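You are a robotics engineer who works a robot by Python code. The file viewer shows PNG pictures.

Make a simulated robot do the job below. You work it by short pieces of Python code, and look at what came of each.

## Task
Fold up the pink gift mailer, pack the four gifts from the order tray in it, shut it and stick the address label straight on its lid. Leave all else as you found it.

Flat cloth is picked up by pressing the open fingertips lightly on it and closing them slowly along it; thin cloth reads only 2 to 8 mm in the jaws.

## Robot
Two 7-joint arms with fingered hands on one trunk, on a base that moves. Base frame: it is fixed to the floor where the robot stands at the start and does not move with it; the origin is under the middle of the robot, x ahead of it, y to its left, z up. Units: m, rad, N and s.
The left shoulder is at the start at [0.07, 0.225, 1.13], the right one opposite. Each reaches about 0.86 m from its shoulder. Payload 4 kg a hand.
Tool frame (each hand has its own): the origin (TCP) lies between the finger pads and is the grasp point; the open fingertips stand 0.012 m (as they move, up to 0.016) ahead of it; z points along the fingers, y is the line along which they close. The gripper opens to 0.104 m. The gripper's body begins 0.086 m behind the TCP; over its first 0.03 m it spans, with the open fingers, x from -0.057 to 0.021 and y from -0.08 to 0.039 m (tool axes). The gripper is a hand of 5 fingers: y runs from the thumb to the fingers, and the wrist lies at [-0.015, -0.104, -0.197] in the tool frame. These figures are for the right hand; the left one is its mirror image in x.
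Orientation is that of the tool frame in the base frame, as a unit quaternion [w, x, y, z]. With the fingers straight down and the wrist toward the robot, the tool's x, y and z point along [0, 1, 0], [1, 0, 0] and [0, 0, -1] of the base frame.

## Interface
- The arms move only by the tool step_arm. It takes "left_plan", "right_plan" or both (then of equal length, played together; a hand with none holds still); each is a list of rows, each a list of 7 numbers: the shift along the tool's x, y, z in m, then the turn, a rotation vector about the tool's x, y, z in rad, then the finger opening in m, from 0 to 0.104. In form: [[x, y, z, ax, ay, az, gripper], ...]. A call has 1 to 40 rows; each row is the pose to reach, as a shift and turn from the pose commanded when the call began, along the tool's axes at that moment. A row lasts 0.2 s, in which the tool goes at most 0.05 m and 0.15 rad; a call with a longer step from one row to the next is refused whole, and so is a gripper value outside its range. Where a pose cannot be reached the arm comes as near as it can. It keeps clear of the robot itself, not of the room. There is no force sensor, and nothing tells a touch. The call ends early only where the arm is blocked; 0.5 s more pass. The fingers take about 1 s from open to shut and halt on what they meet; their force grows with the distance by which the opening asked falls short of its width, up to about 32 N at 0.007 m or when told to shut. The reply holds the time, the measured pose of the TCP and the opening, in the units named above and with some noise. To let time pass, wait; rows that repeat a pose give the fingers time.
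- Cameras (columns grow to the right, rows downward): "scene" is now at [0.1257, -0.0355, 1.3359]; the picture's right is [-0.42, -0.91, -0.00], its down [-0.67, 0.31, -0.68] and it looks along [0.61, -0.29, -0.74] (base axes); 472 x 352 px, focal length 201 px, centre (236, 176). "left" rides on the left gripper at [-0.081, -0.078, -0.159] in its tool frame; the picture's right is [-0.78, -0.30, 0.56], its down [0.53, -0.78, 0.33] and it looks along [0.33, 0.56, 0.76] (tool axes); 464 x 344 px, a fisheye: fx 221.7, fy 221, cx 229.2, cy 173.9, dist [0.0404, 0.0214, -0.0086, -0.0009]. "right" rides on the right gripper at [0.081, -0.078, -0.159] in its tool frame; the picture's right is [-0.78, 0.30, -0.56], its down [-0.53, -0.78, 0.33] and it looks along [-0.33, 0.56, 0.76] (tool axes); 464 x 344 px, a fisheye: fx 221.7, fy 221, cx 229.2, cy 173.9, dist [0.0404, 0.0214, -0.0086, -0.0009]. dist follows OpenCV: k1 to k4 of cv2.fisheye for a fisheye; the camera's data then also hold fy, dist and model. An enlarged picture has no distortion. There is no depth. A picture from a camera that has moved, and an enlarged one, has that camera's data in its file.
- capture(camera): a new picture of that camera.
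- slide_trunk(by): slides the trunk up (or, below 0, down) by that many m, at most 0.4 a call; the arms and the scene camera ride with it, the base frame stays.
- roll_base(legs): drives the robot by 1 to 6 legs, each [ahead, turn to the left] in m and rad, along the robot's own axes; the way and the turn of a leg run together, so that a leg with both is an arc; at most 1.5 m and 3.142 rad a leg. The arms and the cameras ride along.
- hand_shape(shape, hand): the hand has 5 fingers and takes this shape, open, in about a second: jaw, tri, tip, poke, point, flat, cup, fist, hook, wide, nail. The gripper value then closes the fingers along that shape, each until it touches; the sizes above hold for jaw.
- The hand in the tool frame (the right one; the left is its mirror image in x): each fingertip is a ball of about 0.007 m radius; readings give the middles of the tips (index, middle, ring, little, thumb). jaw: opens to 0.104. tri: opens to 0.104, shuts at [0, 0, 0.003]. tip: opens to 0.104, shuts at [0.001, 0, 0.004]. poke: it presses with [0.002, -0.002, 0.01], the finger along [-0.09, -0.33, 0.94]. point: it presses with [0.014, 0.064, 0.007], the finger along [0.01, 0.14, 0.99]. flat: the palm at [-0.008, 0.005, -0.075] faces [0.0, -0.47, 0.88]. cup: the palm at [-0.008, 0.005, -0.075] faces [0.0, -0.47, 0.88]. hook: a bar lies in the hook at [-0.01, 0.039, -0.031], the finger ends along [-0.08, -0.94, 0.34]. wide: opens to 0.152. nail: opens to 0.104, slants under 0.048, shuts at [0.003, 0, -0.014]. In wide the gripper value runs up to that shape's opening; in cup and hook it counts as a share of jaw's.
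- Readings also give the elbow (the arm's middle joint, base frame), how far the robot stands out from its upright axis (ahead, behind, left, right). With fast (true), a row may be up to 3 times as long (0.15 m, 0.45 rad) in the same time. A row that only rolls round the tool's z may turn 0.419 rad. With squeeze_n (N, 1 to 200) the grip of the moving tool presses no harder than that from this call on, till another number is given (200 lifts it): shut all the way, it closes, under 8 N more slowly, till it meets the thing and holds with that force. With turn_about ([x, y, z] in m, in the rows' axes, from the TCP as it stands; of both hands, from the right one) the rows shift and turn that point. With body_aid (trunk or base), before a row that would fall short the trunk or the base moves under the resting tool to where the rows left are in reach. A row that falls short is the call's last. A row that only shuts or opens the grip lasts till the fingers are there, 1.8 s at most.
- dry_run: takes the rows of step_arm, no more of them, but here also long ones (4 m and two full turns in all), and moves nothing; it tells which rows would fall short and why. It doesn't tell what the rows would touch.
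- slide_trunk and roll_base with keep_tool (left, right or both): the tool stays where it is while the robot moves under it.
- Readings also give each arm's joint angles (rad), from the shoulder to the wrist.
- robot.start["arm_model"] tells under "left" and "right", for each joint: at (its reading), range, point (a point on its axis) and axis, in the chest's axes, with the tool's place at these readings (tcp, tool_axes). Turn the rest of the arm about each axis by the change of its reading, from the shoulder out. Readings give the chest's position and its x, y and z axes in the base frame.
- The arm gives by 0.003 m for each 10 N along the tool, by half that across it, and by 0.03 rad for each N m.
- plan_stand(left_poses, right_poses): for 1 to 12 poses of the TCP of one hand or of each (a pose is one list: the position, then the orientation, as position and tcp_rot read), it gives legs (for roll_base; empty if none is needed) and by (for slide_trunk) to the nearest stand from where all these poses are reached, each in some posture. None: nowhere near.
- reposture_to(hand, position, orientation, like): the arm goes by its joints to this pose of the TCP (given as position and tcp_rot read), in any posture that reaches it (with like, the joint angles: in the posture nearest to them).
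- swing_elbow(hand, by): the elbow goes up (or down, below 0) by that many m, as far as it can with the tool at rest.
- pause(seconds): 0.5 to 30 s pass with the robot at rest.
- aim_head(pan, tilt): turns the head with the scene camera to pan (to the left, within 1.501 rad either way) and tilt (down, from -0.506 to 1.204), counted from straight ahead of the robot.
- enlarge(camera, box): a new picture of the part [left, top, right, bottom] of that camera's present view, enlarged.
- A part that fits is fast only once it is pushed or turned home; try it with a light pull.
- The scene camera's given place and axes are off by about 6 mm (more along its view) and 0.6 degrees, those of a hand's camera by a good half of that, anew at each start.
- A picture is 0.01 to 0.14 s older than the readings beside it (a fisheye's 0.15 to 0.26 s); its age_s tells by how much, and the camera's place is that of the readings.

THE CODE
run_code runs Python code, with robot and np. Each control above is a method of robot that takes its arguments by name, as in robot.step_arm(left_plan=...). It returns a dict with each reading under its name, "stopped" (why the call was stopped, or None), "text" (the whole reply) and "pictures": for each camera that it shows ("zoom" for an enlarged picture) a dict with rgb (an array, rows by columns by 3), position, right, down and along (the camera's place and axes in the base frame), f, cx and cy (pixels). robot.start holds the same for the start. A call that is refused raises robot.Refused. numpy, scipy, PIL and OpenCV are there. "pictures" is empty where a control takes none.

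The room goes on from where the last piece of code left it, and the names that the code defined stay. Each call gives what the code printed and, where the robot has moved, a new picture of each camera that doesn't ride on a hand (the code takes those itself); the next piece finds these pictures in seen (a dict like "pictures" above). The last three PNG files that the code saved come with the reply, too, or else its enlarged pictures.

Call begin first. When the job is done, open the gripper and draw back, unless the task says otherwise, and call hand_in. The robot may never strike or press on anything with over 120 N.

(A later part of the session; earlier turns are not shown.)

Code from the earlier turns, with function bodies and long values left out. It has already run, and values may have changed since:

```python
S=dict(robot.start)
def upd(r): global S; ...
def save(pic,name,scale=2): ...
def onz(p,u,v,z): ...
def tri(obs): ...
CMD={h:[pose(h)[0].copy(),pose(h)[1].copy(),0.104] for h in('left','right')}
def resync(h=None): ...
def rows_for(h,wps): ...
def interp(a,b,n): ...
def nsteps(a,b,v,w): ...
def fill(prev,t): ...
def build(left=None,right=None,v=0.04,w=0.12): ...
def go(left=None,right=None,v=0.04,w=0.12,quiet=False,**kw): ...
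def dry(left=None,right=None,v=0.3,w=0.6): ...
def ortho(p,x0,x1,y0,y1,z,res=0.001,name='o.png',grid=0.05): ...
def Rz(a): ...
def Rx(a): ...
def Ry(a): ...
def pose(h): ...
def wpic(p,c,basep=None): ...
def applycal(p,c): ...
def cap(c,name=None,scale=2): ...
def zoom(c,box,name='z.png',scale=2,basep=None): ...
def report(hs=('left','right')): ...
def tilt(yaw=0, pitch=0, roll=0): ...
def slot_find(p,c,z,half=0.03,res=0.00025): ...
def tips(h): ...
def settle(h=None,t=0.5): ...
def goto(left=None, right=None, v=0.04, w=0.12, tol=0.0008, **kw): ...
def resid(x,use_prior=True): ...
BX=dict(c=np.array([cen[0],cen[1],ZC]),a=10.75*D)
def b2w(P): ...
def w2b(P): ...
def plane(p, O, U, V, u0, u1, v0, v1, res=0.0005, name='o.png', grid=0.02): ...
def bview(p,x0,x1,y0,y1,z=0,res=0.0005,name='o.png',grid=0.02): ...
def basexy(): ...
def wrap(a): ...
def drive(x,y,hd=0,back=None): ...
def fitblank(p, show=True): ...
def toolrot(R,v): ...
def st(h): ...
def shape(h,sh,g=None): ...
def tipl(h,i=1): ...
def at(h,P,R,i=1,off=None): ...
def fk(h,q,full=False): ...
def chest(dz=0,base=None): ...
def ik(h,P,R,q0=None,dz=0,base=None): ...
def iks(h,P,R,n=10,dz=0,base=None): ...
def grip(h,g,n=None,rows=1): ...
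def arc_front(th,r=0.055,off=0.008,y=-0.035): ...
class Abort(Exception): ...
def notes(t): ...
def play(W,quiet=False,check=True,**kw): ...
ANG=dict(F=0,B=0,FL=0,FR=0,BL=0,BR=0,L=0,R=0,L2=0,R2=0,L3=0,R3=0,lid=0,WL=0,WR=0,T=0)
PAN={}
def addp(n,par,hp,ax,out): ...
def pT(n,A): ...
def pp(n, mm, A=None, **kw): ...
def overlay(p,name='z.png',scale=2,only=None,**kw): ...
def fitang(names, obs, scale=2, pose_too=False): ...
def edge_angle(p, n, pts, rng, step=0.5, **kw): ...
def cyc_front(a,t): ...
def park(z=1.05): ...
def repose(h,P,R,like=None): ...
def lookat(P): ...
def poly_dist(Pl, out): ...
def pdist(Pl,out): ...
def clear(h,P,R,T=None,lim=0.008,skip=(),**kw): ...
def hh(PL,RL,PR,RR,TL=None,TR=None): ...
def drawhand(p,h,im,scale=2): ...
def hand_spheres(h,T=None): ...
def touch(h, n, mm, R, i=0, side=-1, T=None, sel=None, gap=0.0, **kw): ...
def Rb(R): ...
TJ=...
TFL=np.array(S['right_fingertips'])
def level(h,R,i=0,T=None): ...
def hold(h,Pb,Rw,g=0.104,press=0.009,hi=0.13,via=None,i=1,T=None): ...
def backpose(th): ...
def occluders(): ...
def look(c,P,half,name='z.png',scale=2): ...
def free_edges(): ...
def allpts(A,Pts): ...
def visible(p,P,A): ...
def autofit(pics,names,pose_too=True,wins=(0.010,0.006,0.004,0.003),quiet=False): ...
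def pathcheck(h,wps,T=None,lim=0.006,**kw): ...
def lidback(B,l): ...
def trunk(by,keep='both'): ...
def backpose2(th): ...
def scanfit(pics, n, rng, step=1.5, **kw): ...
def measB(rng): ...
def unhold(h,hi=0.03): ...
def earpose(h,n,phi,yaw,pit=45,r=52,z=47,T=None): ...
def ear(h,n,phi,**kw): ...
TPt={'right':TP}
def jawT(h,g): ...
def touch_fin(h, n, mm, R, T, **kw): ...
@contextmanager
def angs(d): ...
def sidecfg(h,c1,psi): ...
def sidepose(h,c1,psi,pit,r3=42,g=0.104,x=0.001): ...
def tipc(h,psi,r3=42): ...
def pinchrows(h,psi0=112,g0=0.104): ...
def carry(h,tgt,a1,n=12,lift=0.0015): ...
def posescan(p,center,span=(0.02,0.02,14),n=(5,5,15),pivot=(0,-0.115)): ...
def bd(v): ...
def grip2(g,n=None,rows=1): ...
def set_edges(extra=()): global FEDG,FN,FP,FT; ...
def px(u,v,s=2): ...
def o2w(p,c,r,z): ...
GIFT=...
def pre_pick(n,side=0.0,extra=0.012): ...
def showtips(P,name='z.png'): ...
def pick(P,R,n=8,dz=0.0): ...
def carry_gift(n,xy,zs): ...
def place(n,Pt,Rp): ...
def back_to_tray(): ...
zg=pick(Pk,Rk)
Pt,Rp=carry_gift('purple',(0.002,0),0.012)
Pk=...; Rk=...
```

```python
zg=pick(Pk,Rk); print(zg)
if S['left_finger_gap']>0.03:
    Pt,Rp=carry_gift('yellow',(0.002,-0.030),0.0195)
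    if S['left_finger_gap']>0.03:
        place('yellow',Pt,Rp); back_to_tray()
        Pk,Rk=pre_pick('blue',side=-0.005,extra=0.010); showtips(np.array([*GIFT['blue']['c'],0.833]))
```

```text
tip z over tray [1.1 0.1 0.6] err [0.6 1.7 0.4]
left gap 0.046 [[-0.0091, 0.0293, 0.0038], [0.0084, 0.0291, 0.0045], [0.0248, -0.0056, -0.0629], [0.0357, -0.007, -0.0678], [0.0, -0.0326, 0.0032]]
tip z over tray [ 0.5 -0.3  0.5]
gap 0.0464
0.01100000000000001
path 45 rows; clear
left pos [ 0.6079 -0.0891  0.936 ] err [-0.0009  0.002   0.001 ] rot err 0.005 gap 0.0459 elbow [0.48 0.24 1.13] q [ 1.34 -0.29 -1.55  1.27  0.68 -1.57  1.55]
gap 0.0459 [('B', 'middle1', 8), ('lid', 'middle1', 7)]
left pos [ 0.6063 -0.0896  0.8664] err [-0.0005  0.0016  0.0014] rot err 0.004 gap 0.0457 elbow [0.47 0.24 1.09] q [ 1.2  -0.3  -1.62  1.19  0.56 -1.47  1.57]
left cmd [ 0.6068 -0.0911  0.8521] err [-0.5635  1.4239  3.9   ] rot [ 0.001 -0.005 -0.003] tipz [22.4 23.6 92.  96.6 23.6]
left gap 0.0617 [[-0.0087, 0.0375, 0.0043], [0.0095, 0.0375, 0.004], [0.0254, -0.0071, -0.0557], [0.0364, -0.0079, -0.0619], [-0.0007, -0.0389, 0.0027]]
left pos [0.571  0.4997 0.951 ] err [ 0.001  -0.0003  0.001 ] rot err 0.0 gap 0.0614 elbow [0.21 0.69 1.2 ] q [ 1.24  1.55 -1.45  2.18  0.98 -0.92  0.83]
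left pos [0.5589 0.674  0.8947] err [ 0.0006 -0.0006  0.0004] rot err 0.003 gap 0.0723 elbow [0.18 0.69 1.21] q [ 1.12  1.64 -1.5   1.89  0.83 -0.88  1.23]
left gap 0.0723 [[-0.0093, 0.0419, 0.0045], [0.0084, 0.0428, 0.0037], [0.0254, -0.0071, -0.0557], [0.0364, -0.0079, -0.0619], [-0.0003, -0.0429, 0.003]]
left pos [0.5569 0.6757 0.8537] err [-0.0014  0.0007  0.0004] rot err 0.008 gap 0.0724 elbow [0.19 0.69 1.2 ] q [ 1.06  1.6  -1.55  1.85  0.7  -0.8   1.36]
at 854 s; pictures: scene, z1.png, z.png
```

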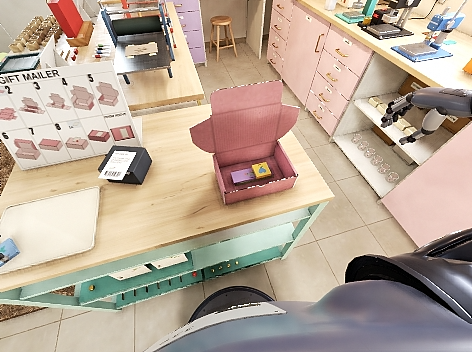

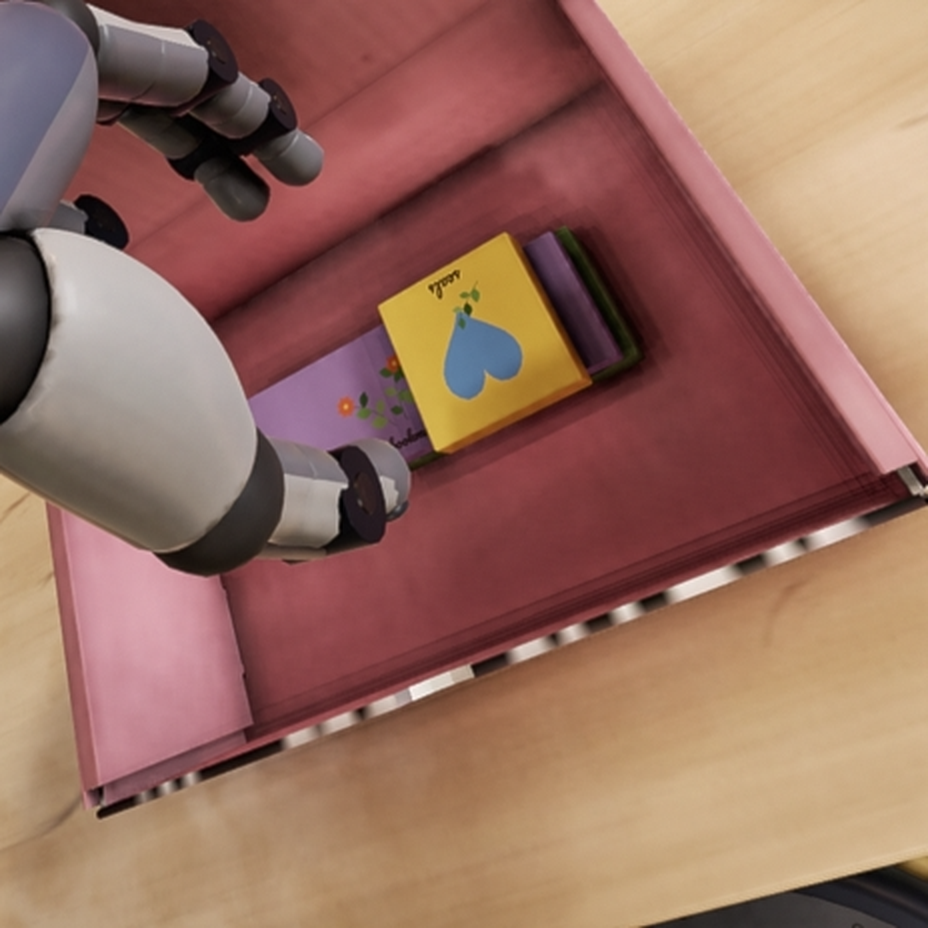

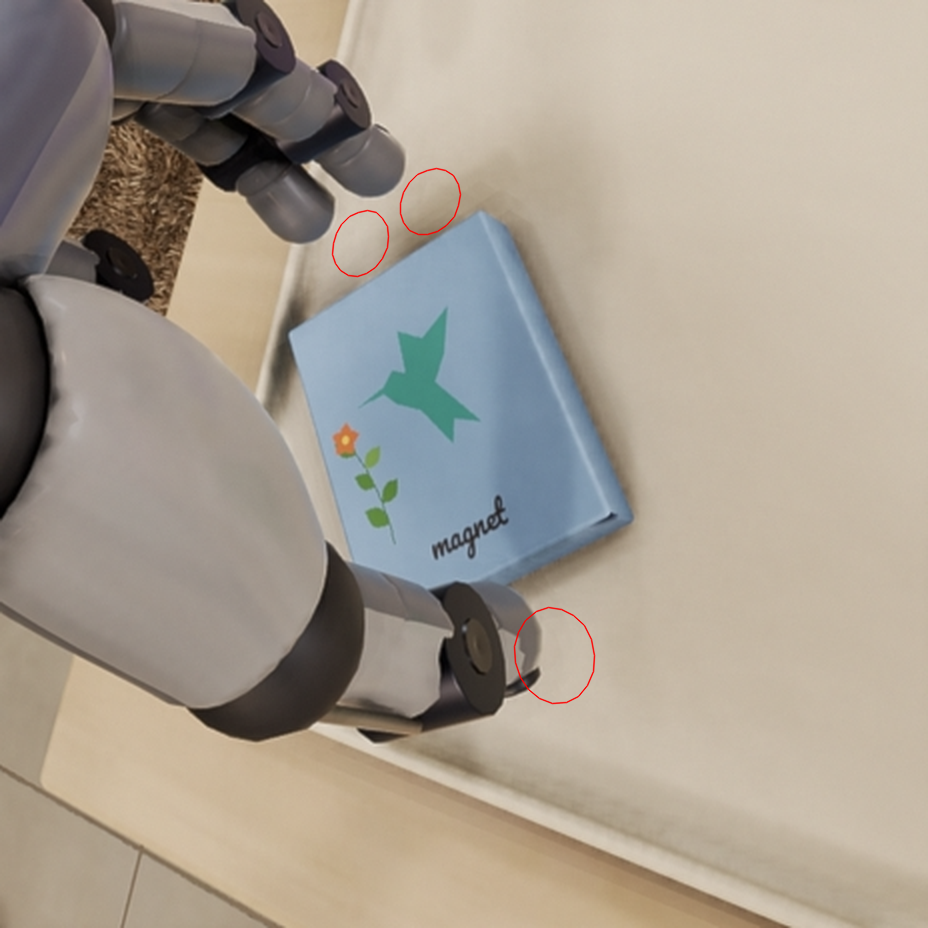

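```python
zg=pick(Pk+Rk[:,1]*0.001,Rk); print(zg)
if S['left_finger_gap']>0.03:
    Pt,Rp=carry_gift('blue',(-0.001,0.027),0.0222)
    if S['left_finger_gap']>0.03:
        place('blue',Pt,Rp)
        p=CMD['left'][0]; goto(left=[([0.57,p[1],0.965],),([0.52,0.25,1.0],)])
        pz=look('scene',b2w([0.02,0.0,0.08]),0.22,None); autofit([pz],['F','B','lid'],wins=(0.008,0.006,0.004)); save(pz,'z.png')
        look('scene',[0.6,0.5,0.83],0.25,'z2.png')
```

```text
tip z over tray [1.  1.8 1.7] err [-1.   2.5  1.5]
left gap 0.0569 [[-0.0089, 0.0348, 0.0045], [0.0086, 0.0342, 0.0036], [0.0253, -0.0063, -0.0596], [0.0362, -0.0071, -0.0662], [-0.0002, -0.0379, 0.0037]]
tip z over tray [1.2 2.2 1.1]
gap 0.0564
0.012299999999999978
path 51 rows; clear
left pos [ 0.6058 -0.033   0.9343] err [-0.0012  0.0011 -0.0007] rot err 0.004 gap 0.0558 elbow [0.5  0.29 1.13] q [ 1.36 -0.12 -1.57  1.5   0.7  -1.61  1.6 ]
gap 0.0558 [('B', 'middle1', 11), ('lid', 'middle1', 10)]
left pos [ 0.6047 -0.0331  0.8698] err [-0.0003  0.001   0.0008] rot err 0.004 gap 0.0558 elbow [0.48 0.29 1.09] q [ 1.22 -0.13 -1.62  1.43  0.57 -1.53  1.61]
left cmd [ 0.605  -0.0341  0.8567] err [ 0.8934 -0.8566  0.7   ] rot [ 0.002 -0.001 -0.003] tipz [24.4 24.7 94.1 97.4 23.8]
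left gap 0.0701 [[-0.009, 0.0423, 0.0038], [0.0095, 0.0422, 0.0045], [0.0249, -0.0066, -0.0551], [0.0365, -0.0082, -0.0613], [0.0005, -0.044, 0.0035]]
left pos [0.5214 0.2509 0.9995] err [ 0.0014  0.0009 -0.0005] rot err 0.007 gap 0.0701 elbow [0.43 0.58 1.19] q [ 1.49  0.8  -1.51  2.46  0.89 -1.67  1.61]
{'F': 85.6, 'B': 89.8, 'lid': -4.3} [ 0.6047 -0.0613] -1.02 n 196 med 0.52
at 877 s; pictures: scene, z1.png, z.png, z2.png
```

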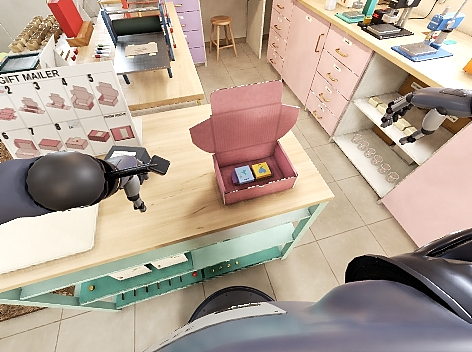

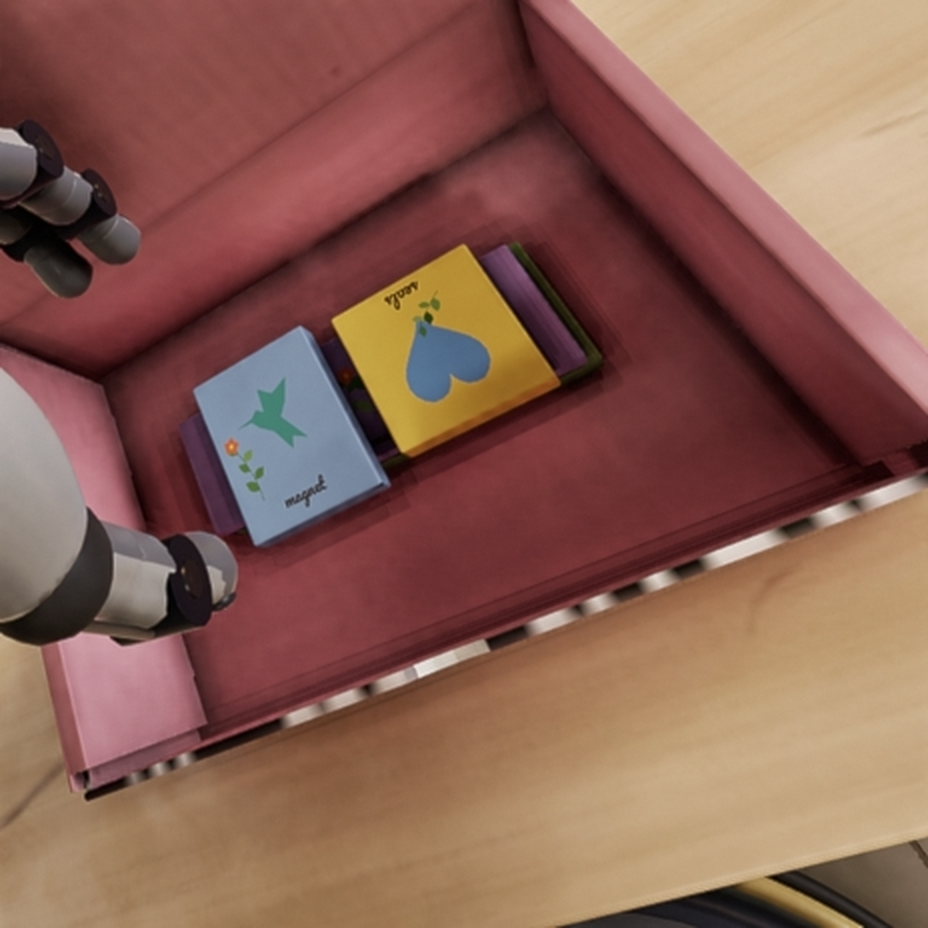

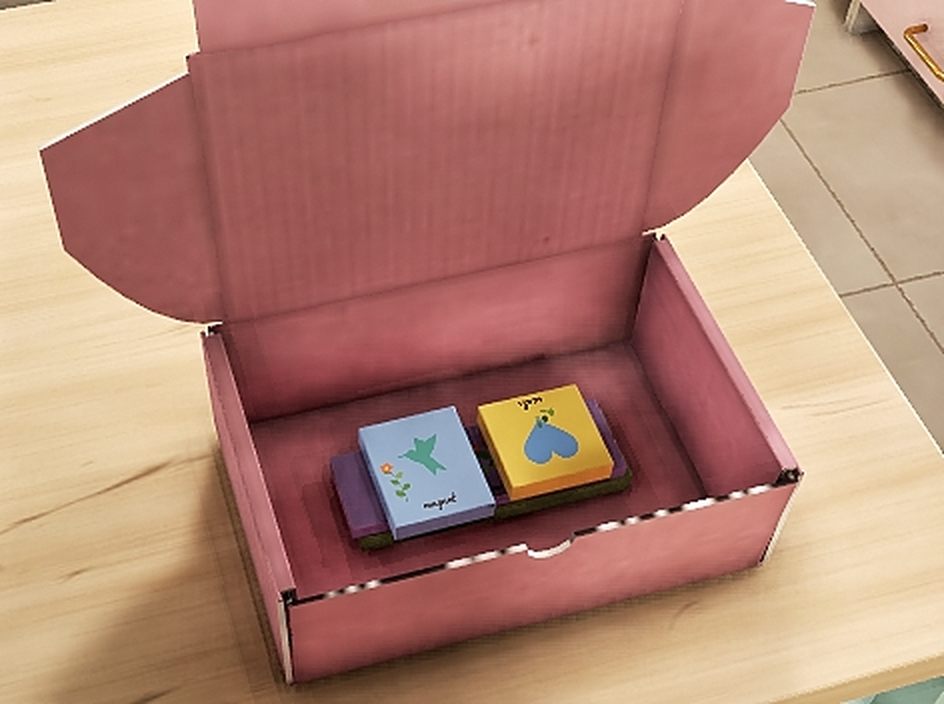

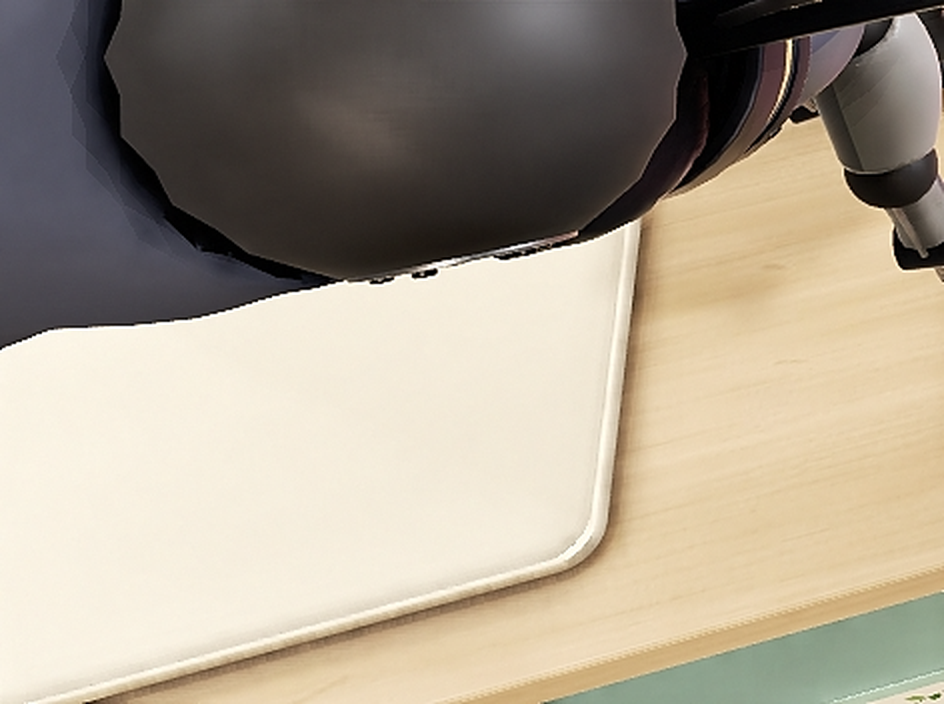

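```python
shape('left','jaw'); resync()
goto(left=([0.55,0.33,1.1],tilt(-20,10),0.06),right=([0.52,-0.30,1.12],tilt(20,10),0.06))
trunk(0.15,None); resync()
park(1.27); print(S['stands out'])
drive(0.10,-0.06,0,back=True)
lookat(b2w([0,0,0.1]))
```

```text
left jaw [[-0.0057, 0.0589, 0.0028], [0.0114, 0.0588, 0.0037], [0.0274, 0.0497, 0.0018], [0.0442, 0.0464, -0.0146], [0.0002, -0.0604, 0.0017]] 0.0968
left pos [0.5496 0.3302 1.1022] err [-0.0004  0.0002  0.0022] rot err 0.003 gap 0.0595 elbow [0.3  0.67 1.21] q [ 1.61  1.28 -1.29  2.43  1.21 -1.23  0.89]
right pos [ 0.5177 -0.2992  1.1182] err [-0.0023  0.0008 -0.0018] rot err 0.003 gap 0.0604 elbow [ 0.18 -0.4   1.07] q [-0.    1.11  0.74  2.09  1.5  -1.58 -0.05]
None [] [0.145, 0.0897, 1.3502]
left pos [0.5504 0.3286 1.2518] err [ 0.0004 -0.0014  0.1518] rot err 0.005 gap 0.0595 elbow [0.29 0.67 1.36] q [ 1.65  1.28 -1.32  2.43  1.21 -1.21  0.9 ]
right pos [ 0.5192 -0.2996  1.269 ] err [-0.0008  0.0004  0.149 ] rot err 0.002 gap 0.0604 elbow [ 0.19 -0.4   1.22] q [-0.    1.12  0.74  2.08  1.5  -1.58 -0.05]
left pos [0.5609 0.3269 1.2686] err [ 0.0013 -0.0018 -0.0014] rot err 0.005 gap 0.0595 elbow [0.3  0.66 1.36] q [ 1.66  1.27 -1.29  2.35  1.33 -1.17  0.72]
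right pos [ 0.5571 -0.0715  1.2696] err [ 0.0017 -0.0002 -0.0004] rot err 0.006 gap 0.0606 elbow [ 0.24 -0.37  1.52] q [-0.27  2.14  0.46  2.35  1.44 -0.62  0.87]
[0.517, 0.27, 0.603, 0.578]
base None [ 0.0952 -0.0622 -0.0364]
at 896 s; pictures: scene
```

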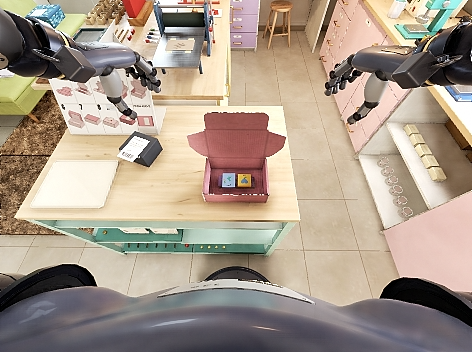

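```python
repose('right',*pose('right'),like=[1.1,1.1,-0.7,2.35,1.22,-1.4,0.65])
pz=look('scene',b2w([0.02,0.0,0.1]),0.26,None); autofit([pz],['F','B','lid','T'],wins=(0.008,0.006,0.004)); overlay(pz)
TPt['left']=np.array([[-0.014,0.063,-0.0003],[0.0099,-0.0070,-0.057],[0.0245,-0.0097,-0.0625],[0.0368,-0.0098,-0.0665],[-0.018,0.030,-0.027]])
def wingpose(h,W,lid=None,s=58,d=50,pit=40):
    n='WR' if h=='right' else 'WL'; sg=1 if h=='right' else -1
    R=Rb(tilt(sg*np.interp(W,[0,40,90],[97,88,78]),pit))
    with angs({n:W,'lid':ANG['lid'] if lid is None else lid}):
        P,_=touch(h,n,(151+s,-sg*(107+d)),R,0,T=TPt[h],sel=lambda nm,c:nm=='index_tip'); c=clear(h,P,R,TPt[h],0.006)
    return P,R,c
dz=1.18-S['chest position'][2]
for h in('right','left'):
    q=np.array([0.4,0.6,-0.3,1.2,2,-1.3,-1.5])
    for W in(-12,0,20,45,70,90,110):
        P,R,c=wingpose(h,W); q,e,er,el,wr_=ik(h,P,R,q,dz=dz,base=(0.15,-0.06,0)); print(h,W,c,round(e,3),q.round(1),wr_.round(2))
RH0=Rb(tilt(0,0))
for g in(0.08,0.088):
    print(g,clear('left',b2w([-0.006,-0.01,0.011]),RH0,jawT('left',g),0.02,skip=('base','table')))
print(ik('left',b2w([-0.006,-0.01,0.011]),RH0,dz=dz,base=(0.15,-0.06,0))[:4])
```

```text
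None []
right pos [ 0.5432 -0.273   1.268 ] err [0. 0. 0.] rot err 0.0 gap 0.0606 elbow [ 0.3  -0.58  1.3 ] q [ 1.11  1.12 -0.65  2.35  1.26 -1.42  0.66]
{'F': 85.5, 'B': 90.0, 'lid': -3.8, 'T': 13.6} [ 0.6051 -0.0613] -0.91 n 201 med 0.7
right -12 [('WR', 'index2', -4)] 0.0 [ 0.8  0.5 -0.4  0.9  2.  -1.7 -1.6] [ 0.76 -0.47  1.  ]
right 0 [('WR', 'index2', -1)] 0.0 [ 0.8  0.5 -0.4  1.   2.  -1.7 -1.5] [ 0.75 -0.47  1.  ]
right 20 [('WR', 'index_tip', 0)] 0.0 [ 0.6  0.6 -0.3  1.2  2.  -1.6 -1.4] [ 0.71 -0.47  1.  ]
right 45 [('WR', 'index_tip', 0)] 0.0 [ 0.5  0.7 -0.3  1.4  2.  -1.4 -1.3] [ 0.66 -0.47  1.  ]
right 70 [('WR', 'index_tip', 0)] 0.0 [ 0.3  0.7 -0.2  1.6  2.  -1.3 -1.3] [ 0.63 -0.45  1.  ]
right 90 [('WR', 'index_tip', 0)] 0.0 [ 0.3  0.7 -0.2  1.7  2.  -1.2 -1.2] [ 0.6  -0.43  1.  ]
right 110 [('WR', 'index_tip', 0)] 0.0 [ 0.3  0.7 -0.2  1.7  1.9 -1.2 -1.2] [ 0.61 -0.41  1.  ]
left -12 [('WL', 'index2', -4)] 0.0 [ 0.9  0.5 -0.4  0.8  2.  -1.8 -1.6] [0.77 0.34 1.  ]
left 0 [('WL', 'index2', -1)] 0.0 [ 0.8  0.5 -0.4  0.9  2.  -1.8 -1.6] [0.76 0.34 1.  ]
left 20 [('WL', 'index_tip', 0)] 0.0 [ 0.7  0.6 -0.4  1.1  2.  -1.6 -1.5] [0.72 0.35 1.  ]
left 45 [('WL', 'index_tip', 0)] 0.0 [ 0.5  0.6 -0.3  1.4  2.  -1.5 -1.4] [0.68 0.34 1.  ]
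left 70 [('WL', 'index_tip', 0)] 0.0 [ 0.4  0.7 -0.2  1.6  2.  -1.3 -1.3] [0.64 0.33 1.  ]
left 90 [('WL', 'index_tip', 0)] 0.0 [ 0.3  0.7 -0.2  1.7  2.  -1.2 -1.2] [0.62 0.31 1.  ]
left 110 [('WL', 'index_tip', 0)] 0.0 [ 0.3  0.7 -0.2  1.7  1.9 -1.2 -1.2] [0.62 0.29 1.  ]
0.08 [('F', 'thumb_tip', 15), ('B', 'middle1', 15), ('lid', 'middle1', 18)]
0.088 [('F', 'thumb_tip', 11), ('B', 'middle1', 14), ('lid', 'middle1', 18)]
(array([ 1.1442,  0.3367, -1.6421,  1.9903,  0.4735, -1.6035,  1.6552]), np.float64(6.268339362017422e-06), 5.980934968864606e-05, array([0.5088, 0.2554, 1.0472]))
at 900 s; pictures: scene, z.png
```

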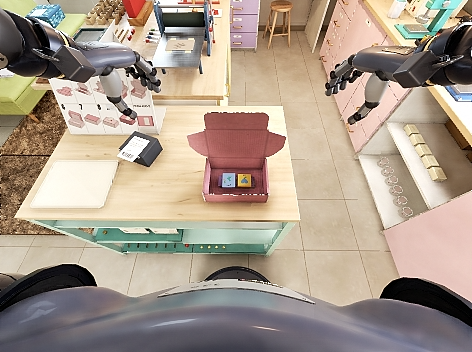

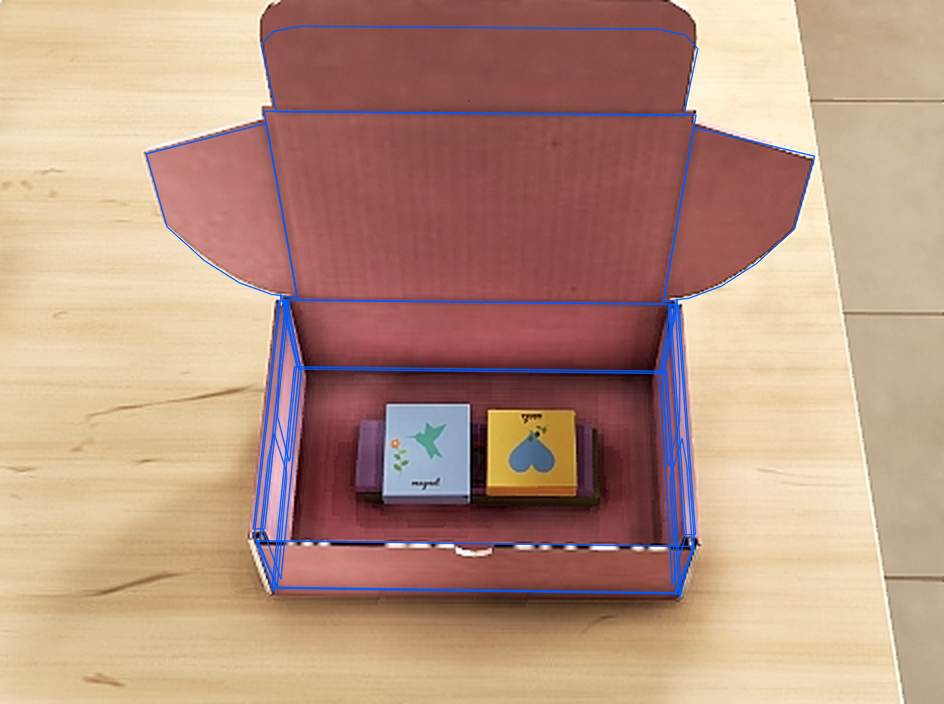

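```python
ANG['T']=-2
import inspect
print(ANG, BX)
names=[k for k,v in globals().items() if callable(v) and getattr(v,'__module__',None) in (None,'__main__') and hasattr(v,'__code__')]
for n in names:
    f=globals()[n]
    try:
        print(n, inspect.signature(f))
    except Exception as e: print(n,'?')
report()
```

```text
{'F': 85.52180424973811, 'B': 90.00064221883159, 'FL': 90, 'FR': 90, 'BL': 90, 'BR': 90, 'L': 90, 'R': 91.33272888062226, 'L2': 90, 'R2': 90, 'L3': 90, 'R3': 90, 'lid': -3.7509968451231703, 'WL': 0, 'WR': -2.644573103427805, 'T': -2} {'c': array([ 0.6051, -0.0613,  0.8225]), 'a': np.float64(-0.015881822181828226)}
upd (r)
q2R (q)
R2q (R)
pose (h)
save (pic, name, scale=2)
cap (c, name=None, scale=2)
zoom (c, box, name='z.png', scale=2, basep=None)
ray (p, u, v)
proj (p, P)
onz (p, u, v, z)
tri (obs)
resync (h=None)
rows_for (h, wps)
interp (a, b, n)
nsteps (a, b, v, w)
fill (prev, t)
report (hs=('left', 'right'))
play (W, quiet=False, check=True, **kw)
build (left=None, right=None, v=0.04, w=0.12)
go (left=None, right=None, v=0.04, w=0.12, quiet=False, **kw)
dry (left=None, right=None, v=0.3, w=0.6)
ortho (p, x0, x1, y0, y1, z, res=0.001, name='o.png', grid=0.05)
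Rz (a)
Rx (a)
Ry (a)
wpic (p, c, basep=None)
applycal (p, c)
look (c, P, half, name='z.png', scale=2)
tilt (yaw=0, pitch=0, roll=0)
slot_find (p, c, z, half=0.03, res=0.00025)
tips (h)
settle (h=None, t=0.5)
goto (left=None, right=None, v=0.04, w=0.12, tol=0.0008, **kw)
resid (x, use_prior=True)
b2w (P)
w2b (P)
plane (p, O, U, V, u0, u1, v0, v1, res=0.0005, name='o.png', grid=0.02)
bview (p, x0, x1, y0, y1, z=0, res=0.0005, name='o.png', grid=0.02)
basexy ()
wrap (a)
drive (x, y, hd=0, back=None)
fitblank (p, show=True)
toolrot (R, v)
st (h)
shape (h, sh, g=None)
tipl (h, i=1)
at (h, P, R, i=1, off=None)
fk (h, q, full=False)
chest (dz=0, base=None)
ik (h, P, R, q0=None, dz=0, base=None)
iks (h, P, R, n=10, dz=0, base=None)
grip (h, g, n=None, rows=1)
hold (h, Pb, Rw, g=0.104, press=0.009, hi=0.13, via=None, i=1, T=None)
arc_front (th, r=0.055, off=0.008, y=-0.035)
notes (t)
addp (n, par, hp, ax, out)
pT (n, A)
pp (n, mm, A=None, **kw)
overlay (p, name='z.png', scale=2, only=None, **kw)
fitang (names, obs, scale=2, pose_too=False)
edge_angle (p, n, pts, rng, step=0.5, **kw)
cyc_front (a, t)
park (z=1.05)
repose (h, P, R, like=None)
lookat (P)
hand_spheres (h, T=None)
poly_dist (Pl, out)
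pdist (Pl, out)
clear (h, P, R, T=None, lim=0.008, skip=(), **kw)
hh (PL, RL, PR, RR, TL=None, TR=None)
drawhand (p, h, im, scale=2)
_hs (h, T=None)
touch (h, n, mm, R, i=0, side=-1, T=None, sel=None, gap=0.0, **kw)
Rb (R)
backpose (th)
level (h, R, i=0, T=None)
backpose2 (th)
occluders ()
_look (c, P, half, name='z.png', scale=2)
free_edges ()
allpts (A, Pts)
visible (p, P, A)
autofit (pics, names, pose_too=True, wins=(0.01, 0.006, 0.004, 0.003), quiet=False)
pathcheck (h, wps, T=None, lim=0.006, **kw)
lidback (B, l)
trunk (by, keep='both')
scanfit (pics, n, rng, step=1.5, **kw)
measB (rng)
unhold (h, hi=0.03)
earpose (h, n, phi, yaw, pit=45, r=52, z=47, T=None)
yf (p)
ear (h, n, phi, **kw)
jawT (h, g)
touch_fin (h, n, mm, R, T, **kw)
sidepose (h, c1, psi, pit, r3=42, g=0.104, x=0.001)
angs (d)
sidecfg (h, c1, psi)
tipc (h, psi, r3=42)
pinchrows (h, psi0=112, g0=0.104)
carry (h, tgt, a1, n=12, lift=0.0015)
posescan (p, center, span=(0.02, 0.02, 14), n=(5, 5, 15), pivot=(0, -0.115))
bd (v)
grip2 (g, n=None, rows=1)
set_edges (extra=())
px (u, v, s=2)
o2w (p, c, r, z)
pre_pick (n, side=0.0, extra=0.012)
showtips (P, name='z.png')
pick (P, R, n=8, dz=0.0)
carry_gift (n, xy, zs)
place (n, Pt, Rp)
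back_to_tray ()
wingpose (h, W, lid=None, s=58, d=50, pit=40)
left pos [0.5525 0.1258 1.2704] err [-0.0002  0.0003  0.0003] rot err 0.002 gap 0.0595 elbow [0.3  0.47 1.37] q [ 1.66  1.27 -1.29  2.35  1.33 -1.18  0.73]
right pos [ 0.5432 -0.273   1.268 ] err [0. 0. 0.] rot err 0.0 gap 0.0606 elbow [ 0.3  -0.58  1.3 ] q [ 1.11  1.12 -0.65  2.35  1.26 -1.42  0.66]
at 900 s; pictures: none, as the robot has not moved
```

```python
p=cap('scene','s.png')
```

```text
at 900 s; pictures: s.png
```

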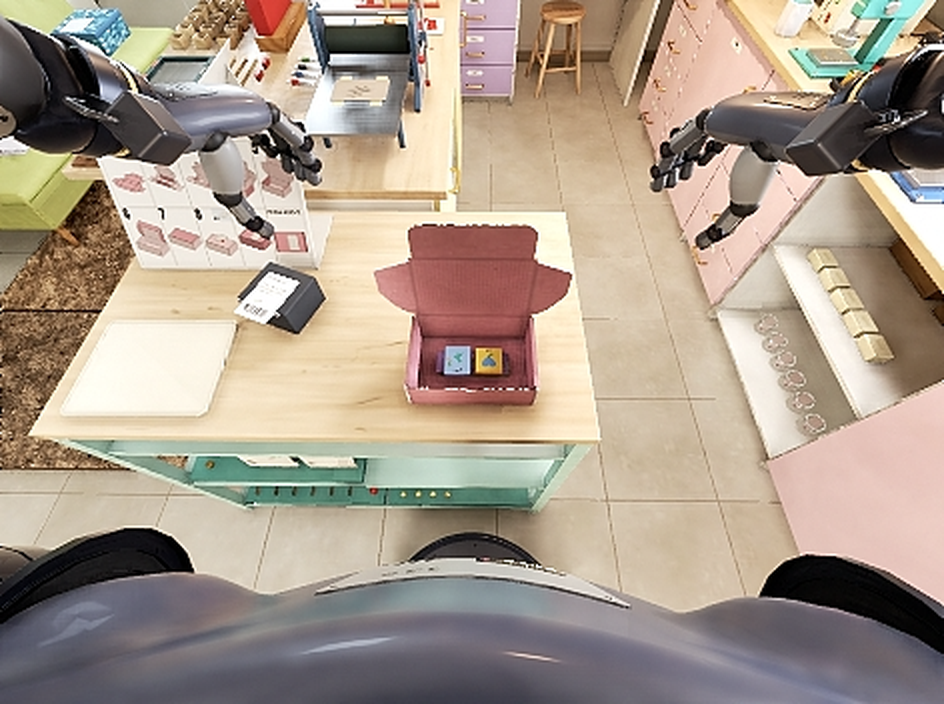

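```python
for n in ['lid','WL','WR','T','F','B']: print(n,PAN[n])
print(TPt, TFL, TJ)
zoom('scene',[50,70,170,140],'z.png')
```

```text
lid ('B', array([ 0.151,  0.   , -0.001]), array([ 0., -1.,  0.]), array([[ 0.151, -0.107,  0.   ],
       [ 0.298, -0.107,  0.   ],
       [ 0.298,  0.107,  0.   ],
       [ 0.151,  0.107,  0.   ]]))
WL ('lid', array([ 0.   ,  0.107, -0.001]), array([1., 0., 0.]), array([[0.153, 0.107, 0.   ],
       [0.156, 0.122, 0.   ],
       [0.166, 0.139, 0.   ],
       [0.185, 0.156, 0.   ],
       [0.213, 0.172, 0.   ],
       [0.268, 0.172, 0.   ],
       [0.29 , 0.107, 0.   ]]))
WR ('lid', array([ 0.   , -0.107, -0.001]), array([-1.,  0.,  0.]), array([[ 0.153, -0.107,  0.   ],
       [ 0.156, -0.122,  0.   ],
       [ 0.166, -0.139,  0.   ],
       [ 0.185, -0.156,  0.   ],
       [ 0.213, -0.172,  0.   ],
       [ 0.268, -0.172,  0.   ],
       [ 0.29 , -0.107,  0.   ]]))
T ('lid', array([ 0.298,  0.   , -0.001]), array([ 0., -1.,  0.]), array([[ 0.298, -0.101,  0.   ],
       [ 0.352, -0.1  ,  0.   ],
       [ 0.362, -0.093,  0.   ],
       [ 0.366, -0.08 ,  0.   ],
       [ 0.366,  0.08 ,  0.   ],
       [ 0.362,  0.093,  0.   ],
       [ 0.352,  0.1  ,  0.   ],
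       [ 0.298,  0.101,  0.   ]]))
F ('base', array([-0.076,  0.   , -0.001]), array([0., 1., 0.]), array([[-0.076 , -0.1155,  0.    ],
       [-0.151 , -0.1155,  0.    ],
       [-0.151 ,  0.1155,  0.    ],
       [-0.076 ,  0.1155,  0.    ]]))
B ('base', array([ 0.076,  0.   , -0.001]), array([ 0., -1.,  0.]), array([[ 0.076 , -0.1155,  0.    ],
       [ 0.151 , -0.1155,  0.    ],
       [ 0.151 ,  0.1155,  0.    ],
       [ 0.076 ,  0.1155,  0.    ]]))
{'right': array([[ 0.014 ,  0.0627, -0.0004],
       [-0.0096, -0.007 , -0.0569],
       [-0.0239, -0.0096, -0.0626],
       [-0.0365, -0.0097, -0.0671],
       [ 0.0178,  0.0302, -0.027 ]]), 'left': array([[-0.014 ,  0.063 , -0.0003],
       [ 0.0099, -0.007 , -0.057 ],
       [ 0.0245, -0.0097, -0.0625],
       [ 0.0368, -0.0098, -0.0665],
       [-0.018 ,  0.03  , -0.027 ]])} [[ 0.012   0.0957 -0.0224]
 [-0.0113  0.1053 -0.0206]
 [-0.0312  0.0978 -0.0239]
 [-0.054   0.0729 -0.0322]
 [ 0.0404  0.0571 -0.0473]] {'left': array([[-0.0058,  0.0585,  0.003 ],
       [ 0.011 ,  0.059 ,  0.004 ],
       [ 0.028 ,  0.059 ,  0.0002],
       [ 0.043 ,  0.0565, -0.0195],
       [ 0.    , -0.059 ,  0.002 ]]), 'right': array([[ 0.0058,  0.0585,  0.003 ],
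       [-0.011 ,  0.059 ,  0.004 ],
       [-0.028 ,  0.059 ,  0.0002],
       [-0.043 ,  0.0565, -0.0195],
       [ 0.    , -0.059 ,  0.002 ]])}
at 900 s; pictures: z.png
```

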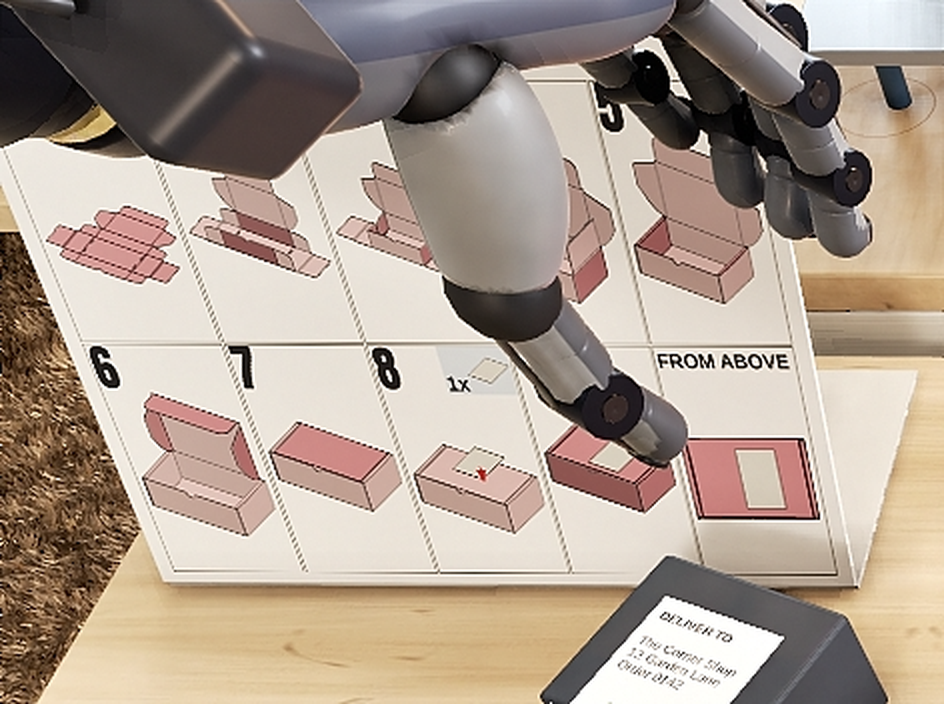

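```python
ANG['WR']=0
r=upd(robot.roll_base(legs=[[0.055,0.03]])); resync(); print(r['stopped'],basexy(),S['chest position'])
report()
RH0=Rb(tilt(0,0))
shape('right','point')
```

```text
None [ 0.1533 -0.0633  0.0046] [0.1275, -0.1088, 1.3511]
left pos [0.6057 0.1391 1.2686] err [0. 0. 0.] rot err 0.0 gap 0.0595 elbow [0.34 0.47 1.37] q [ 1.66  1.27 -1.29  2.35  1.33 -1.18  0.73]
right pos [ 0.6064 -0.2596  1.268 ] err [0. 0. 0.] rot err 0.0 gap 0.0606 elbow [ 0.37 -0.58  1.3 ] q [ 1.11  1.12 -0.65  2.35  1.26 -1.42  0.66]
right point [[0.0139, 0.0663, -0.003], [-0.0102, -0.0073, -0.0521], [-0.0248, -0.0103, -0.057], [-0.0385, -0.0098, -0.0595], [0.0183, 0.0346, -0.0277]] 0.0
at 903 s; pictures: scene
```

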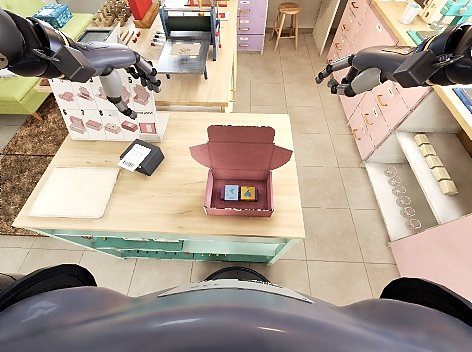

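```python
p=look('scene',b2w([0.04,0,0.13]),0.22,None); autofit([p],['lid','WL','WR','T','F'],pose_too=True); overlay(p,'z.png')
```

```text
{'lid': -4.0, 'WL': -1.8, 'WR': 0.7, 'T': -1.0, 'F': 85.4} [ 0.6052 -0.0612] -0.51 n 206 med 0.6
at 903 s; pictures: z.png
```

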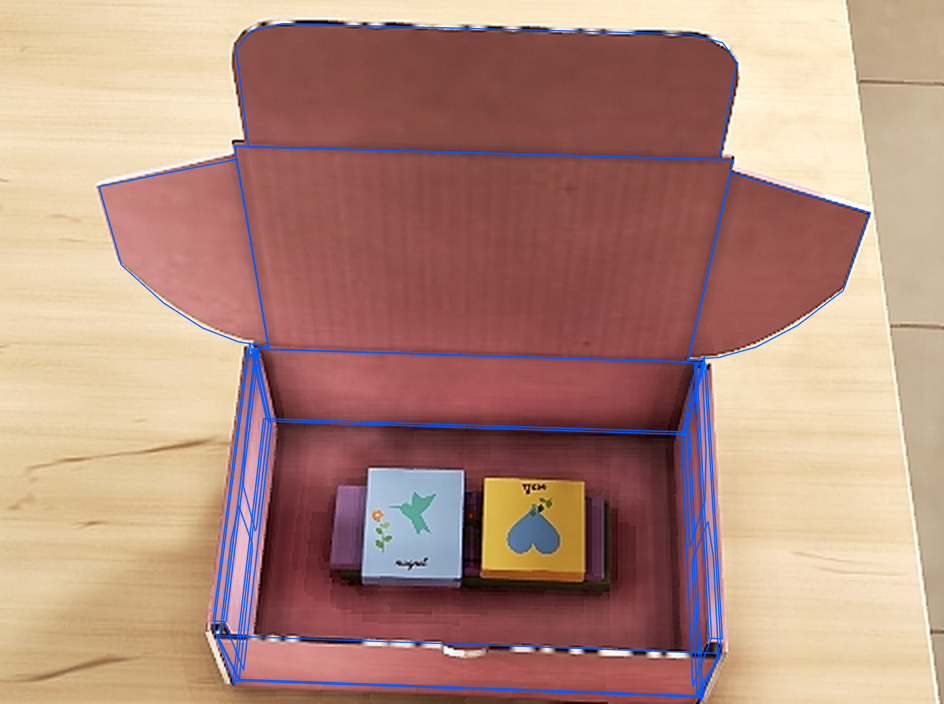

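```python
ANG.update(WL=0,WR=0,T=-1)
RH0=Rb(tilt(0,0))
wl=[(np.array([0.575,-0.02,1.16]),RH0,0.088)]
wr=[(np.array([0.68,-0.36,1.16]),Rb(tilt(85,35)),0.0)]
print(dry(left=wl,right=wr))
for h,w in(('left',wl),('right',wr)):
    print(ik(h,w[0][0],w[0][1]))
q=ik('right',wr[0][0],wr[0][1])[0]
for W in (-12,0,20,40,60,80,107):
    P,R,c=wingpose('right',W); s=ik('right',P,R,q,dz=-0.17); q=s[0]; print(W,P.round(3),c,s[0].round(2),round(s[1],4),round(s[2],3))
```

```text
every row is in reach
left fingertips at the last pose, as now bent (base frame): [[0.569, -0.223, 1.156], [0.575, -0.207, 1.156], [0.581, -0.192, 1.16], [0.588, -0.178, 1.172], [0.5, -0.192, 1.157]]
right fingertips at the last pose, as now bent (base frame): [[0.534, -0.508, 1.2], [0.518, -0.6, 1.199], [0.53, -0.61, 1.201], [0.541, -0.616, 1.204], [0.513, -0.544, 1.203]]
{'stopped': None, 'text': 'every row is in reach\nleft fingertips at the last pose, as now bent (base frame): [[0.569, -0.223, 1.156], [0.575, -0.207, 1.156], [0.581, -0.192, 1.16], [0.588, -0.178, 1.172], [0.5, -0.192, 1.157]]\nright fingertips at the last pose, as now bent (base frame): [[0.534, -0.508, 1.2], [0.518, -0.6, 1.199], [0.53, -0.61, 1.201], [0.541, -0.616, 1.204], [0.513, -0.544, 1.203]]', 'every row is in reach': '', 'left fingertips at the last pose, as now bent (base frame)': [[0.569, -0.223, 1.156], [0.575, -0.207, 1.156], [0.581, -0.192, 1.16], [0.588, -0.178, 1.172], [0.5, -0.192, 1.157]], 'right fingertips at the last pose, as now bent (base frame)': [[0.534, -0.508, 1.2], [0.518, -0.6, 1.199], [0.53, -0.61, 1.201], [0.541, -0.616, 1.204], [0.513, -0.544, 1.203]], 'pictures': {}}
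(array([ 1.5451,  0.4906, -1.5141,  2.2995,  0.9459, -1.747 ,  1.726 ]), np.float64(6.668817282471405e-06), 5.674940865682412e-05, array([0.5244, 0.3016, 1.342 ]), array([ 0.4707, -0.004 ,  1.3573]))
(array([ 0.6586,  0.8302, -0.2295,  1.2926,  2.0951, -1.6287, -1.2705]), np.float64(6.6592255804097375e-06), 0.00010398016693045399, array([ 0.3773, -0.5268,  1.1819]), array([ 0.6758, -0.5591,  1.2617]))
-12 [ 0.721 -0.262  0.912] [('WR', 'index2', -4)] [ 0.82  0.51 -0.4   0.9   1.99 -1.73 -1.55] 0.0 0.0
0 [ 0.711 -0.265  0.913] [('WR', 'index2', -1)] [ 0.78  0.54 -0.39  0.97  2.   -1.72 -1.52] 0.0 0.0
20 [ 0.69  -0.266  0.914] [('WR', 'index_tip', 0)] [ 0.64  0.61 -0.33  1.19  2.03 -1.61 -1.43] 0.0 0.0
40 [ 0.67  -0.26   0.916] [('WR', 'index_tip', 0)] [ 0.5   0.65 -0.27  1.38  2.03 -1.48 -1.35] 0.0 0.0
60 [ 0.653 -0.25   0.917] [('WR', 'index_tip', 0)] [ 0.39  0.68 -0.22  1.54  2.02 -1.37 -1.29] 0.0 0.0
80 [ 0.642 -0.235  0.917] [('WR', 'index_tip', 0)] [ 0.3   0.69 -0.2   1.67  1.98 -1.25 -1.22] 0.0 0.0
107 [ 0.638 -0.211  0.917] [('WR', 'index_tip', 0)] [ 0.28  0.67 -0.21  1.75  1.92 -1.17 -1.16] 0.0 0.0
at 903 s; pictures: scene
```

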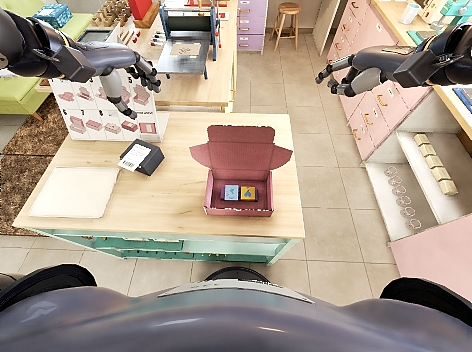

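```python
def wingpose(h,W,lid=None,s=58,d=50,pit=42,y0=86):
    n='WR' if h=='right' else 'WL'; sg=1 if h=='right' else -1
    R=Rb(tilt(sg*np.interp(W,[0,40,90],[y0,84,78]),pit))
    with angs({n:W,'lid':ANG['lid'] if lid is None else lid}):
        P,_=touch(h,n,(151+s,-sg*(107+d)),R,0,T=TPt[h],sel=lambda nm,c:nm=='index_tip'); c=clear(h,P,R,TPt[h],0.006)
    return P,R,c
q=None
for W in (-20,-12,0,20,40,60,80,107):
    P,R,c=wingpose('right',W); s=ik('right',P,R,q,dz=-0.17); q=s[0]; print(W,P.round(3),c,s[0].round(2),round(s[1],4),round(s[2],3))
wl=[(np.array([0.56,-0.03,1.05]),RH0,0.088)]
wr=[(np.array([0.66,-0.36,1.08]),Rb(tilt(78,42)),0.0)]
for h,w in(('left',wl),('right',wr)):
    print(ik(h,w[0][0],w[0][1])[0], ik(h,w[0][0],w[0][1],dz=-0.17)[0]); pathcheck(h,w,lim=0.02)
```

```text
-20 [ 0.719 -0.261  0.91 ] [('WR', 'index2', -8)] [ 0.63  0.52 -0.21  1.14  1.92 -1.57 -1.41] 0.0 0.0
-12 [ 0.712 -0.264  0.911] [('WR', 'index2', -6)] [ 0.61  0.53 -0.2   1.17  1.93 -1.57 -1.4 ] 0.0 0.0
0 [ 0.702 -0.266  0.912] [('WR', 'index2', -3)] [ 0.57  0.55 -0.18  1.22  1.94 -1.56 -1.39] 0.0 0.0
20 [ 0.684 -0.266  0.913] [('WR', 'index_tip', 0)] [ 0.49  0.57 -0.15  1.33  1.95 -1.52 -1.35] 0.0 0.0
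40 [ 0.667 -0.26   0.914] [('WR', 'index_tip', 0)] [ 0.41  0.59 -0.12  1.44  1.96 -1.48 -1.31] 0.0 0.0
60 [ 0.652 -0.248  0.915] [('WR', 'index_tip', 0)] [ 0.33  0.59 -0.09  1.56  1.94 -1.4  -1.26] 0.0 0.0
80 [ 0.641 -0.233  0.915] [('WR', 'index_tip', 0)] [ 0.26  0.59 -0.08  1.67  1.9  -1.33 -1.21] 0.0 0.0
107 [ 0.638 -0.21   0.916] [('WR', 'index_tip', 0)] [ 0.24  0.56 -0.11  1.73  1.85 -1.26 -1.16] 0.0 0.0
[ 1.2059  0.4592 -1.6145  2.2616  0.5491 -1.7437  1.7175] [ 1.753   0.4479 -1.4748  2.2942  1.1803 -1.7536  1.7818]
path 19 rows; clear
[ 0.3527  0.6539  0.0904  1.3235  1.9648 -1.6158 -1.3732] [ 0.5763  0.8688 -0.0036  1.5079  2.163  -1.5286 -1.0173]
path 15 rows; clear
at 903 s; pictures: none, as the robot has not moved
```

```python
for h,sg in(('left',1),('right',-1)):
  for yaw in (0,-8,-15):
    for dz in(-0.17,-0.1):
      for zz in (0.0,0.1):
        R=Rb(tilt(sg*yaw,0)); P=b2w([-0.006,sg*0.0,0.01+zz])
        s=ik(h,P,R,[0.8,0.6,-0.9,1.8,0.8,-1.2,1.0],dz=dz)
        print(h,yaw,dz,zz,s[0].round(2),round(s[1],4),clear(h,P,R,jawT(h,0.088),0.014,skip=('base','table')))
```

```text
left 0 -0.17 0.0 [ 0.76  0.33 -1.26  2.03  0.22 -1.74  1.3 ] 0.0 [('F', 'thumb_tip', 11)]
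left 0 -0.17 0.1 [ 0.98  0.29 -1.18  2.13  0.45 -1.95  1.34] 0.0 []
left 0 -0.1 0.0 [ 0.64  0.34 -1.3   1.9   0.09 -1.57  1.3 ] 0.0 [('F', 'thumb_tip', 11)]
left 0 -0.1 0.1 [ 0.82  0.32 -1.24  2.07  0.28 -1.81  1.31] 0.0 []
left -8 -0.17 0.0 [ 0.77  0.37 -1.26  2.05  0.26 -1.64  1.19] 0.0 [('F', 'thumb_tip', 11), ('B', 'middle1', 13)]
left -8 -0.17 0.1 [ 0.98  0.34 -1.18  2.15  0.5  -1.85  1.23] 0.0 []
left -8 -0.1 0.0 [ 0.64  0.38 -1.29  1.92  0.13 -1.47  1.19] 0.0 [('F', 'thumb_tip', 11), ('B', 'middle1', 13)]
left -8 -0.1 0.1 [ 0.83  0.37 -1.24  2.09  0.33 -1.7   1.2 ] 0.0 []
left -15 -0.17 0.0 [ 0.77  0.41 -1.25  2.06  0.31 -1.55  1.09] 0.0 [('F', 'thumb_tip', 13), ('B', 'ring1', 13)]
left -15 -0.17 0.1 [ 0.99  0.38 -1.17  2.16  0.55 -1.76  1.13] 0.0 []
left -15 -0.1 0.0 [ 0.65  0.41 -1.28  1.93  0.18 -1.38  1.08] 0.0 [('F', 'thumb_tip', 13), ('B', 'ring1', 13)]
left -15 -0.1 0.1 [ 0.83  0.41 -1.23  2.1   0.38 -1.61  1.1 ] 0.0 []
right 0 -0.17 0.0 [ 0.76  0.32 -1.27  2.02  0.21 -1.75  1.32] 0.0 [('F', 'thumb_tip', 11)]
right 0 -0.17 0.1 [ 0.99  0.28 -1.19  2.12  0.46 -1.96  1.36] 0.0 []
right 0 -0.1 0.0 [ 0.64  0.33 -1.3   1.89  0.08 -1.58  1.32] 0.0 [('F', 'thumb_tip', 11)]
right 0 -0.1 0.1 [ 0.82  0.31 -1.25  2.06  0.28 -1.82  1.32] 0.0 []
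right -8 -0.17 0.0 [ 0.77  0.37 -1.26  2.04  0.25 -1.65  1.21] 0.0 [('F', 'thumb_tip', 11), ('B', 'middle1', 13)]
right -8 -0.17 0.1 [ 0.98  0.33 -1.18  2.15  0.49 -1.86  1.24] 0.0 []
right -8 -0.1 0.0 [ 0.64  0.37 -1.29  1.91  0.12 -1.48  1.2 ] 0.0 [('F', 'thumb_tip', 11), ('B', 'middle1', 13)]
right -8 -0.1 0.1 [ 0.83  0.36 -1.24  2.08  0.32 -1.72  1.21] 0.0 []
right -15 -0.17 0.0 [ 0.77  0.41 -1.25  2.05  0.3  -1.56  1.1 ] 0.0 [('F', 'thumb_tip', 13), ('B', 'ring1', 13)]
right -15 -0.17 0.1 [ 0.99  0.37 -1.17  2.16  0.54 -1.77  1.14] 0.0 []
right -15 -0.1 0.0 [ 0.65  0.41 -1.29  1.92  0.17 -1.39  1.09] 0.0 [('F', 'thumb_tip', 13), ('B', 'ring1', 13)]
right -15 -0.1 0.1 [ 0.83  0.4  -1.23  2.1   0.37 -1.63  1.11] 0.0 []
at 903 s; pictures: none, as the robot has not moved
```

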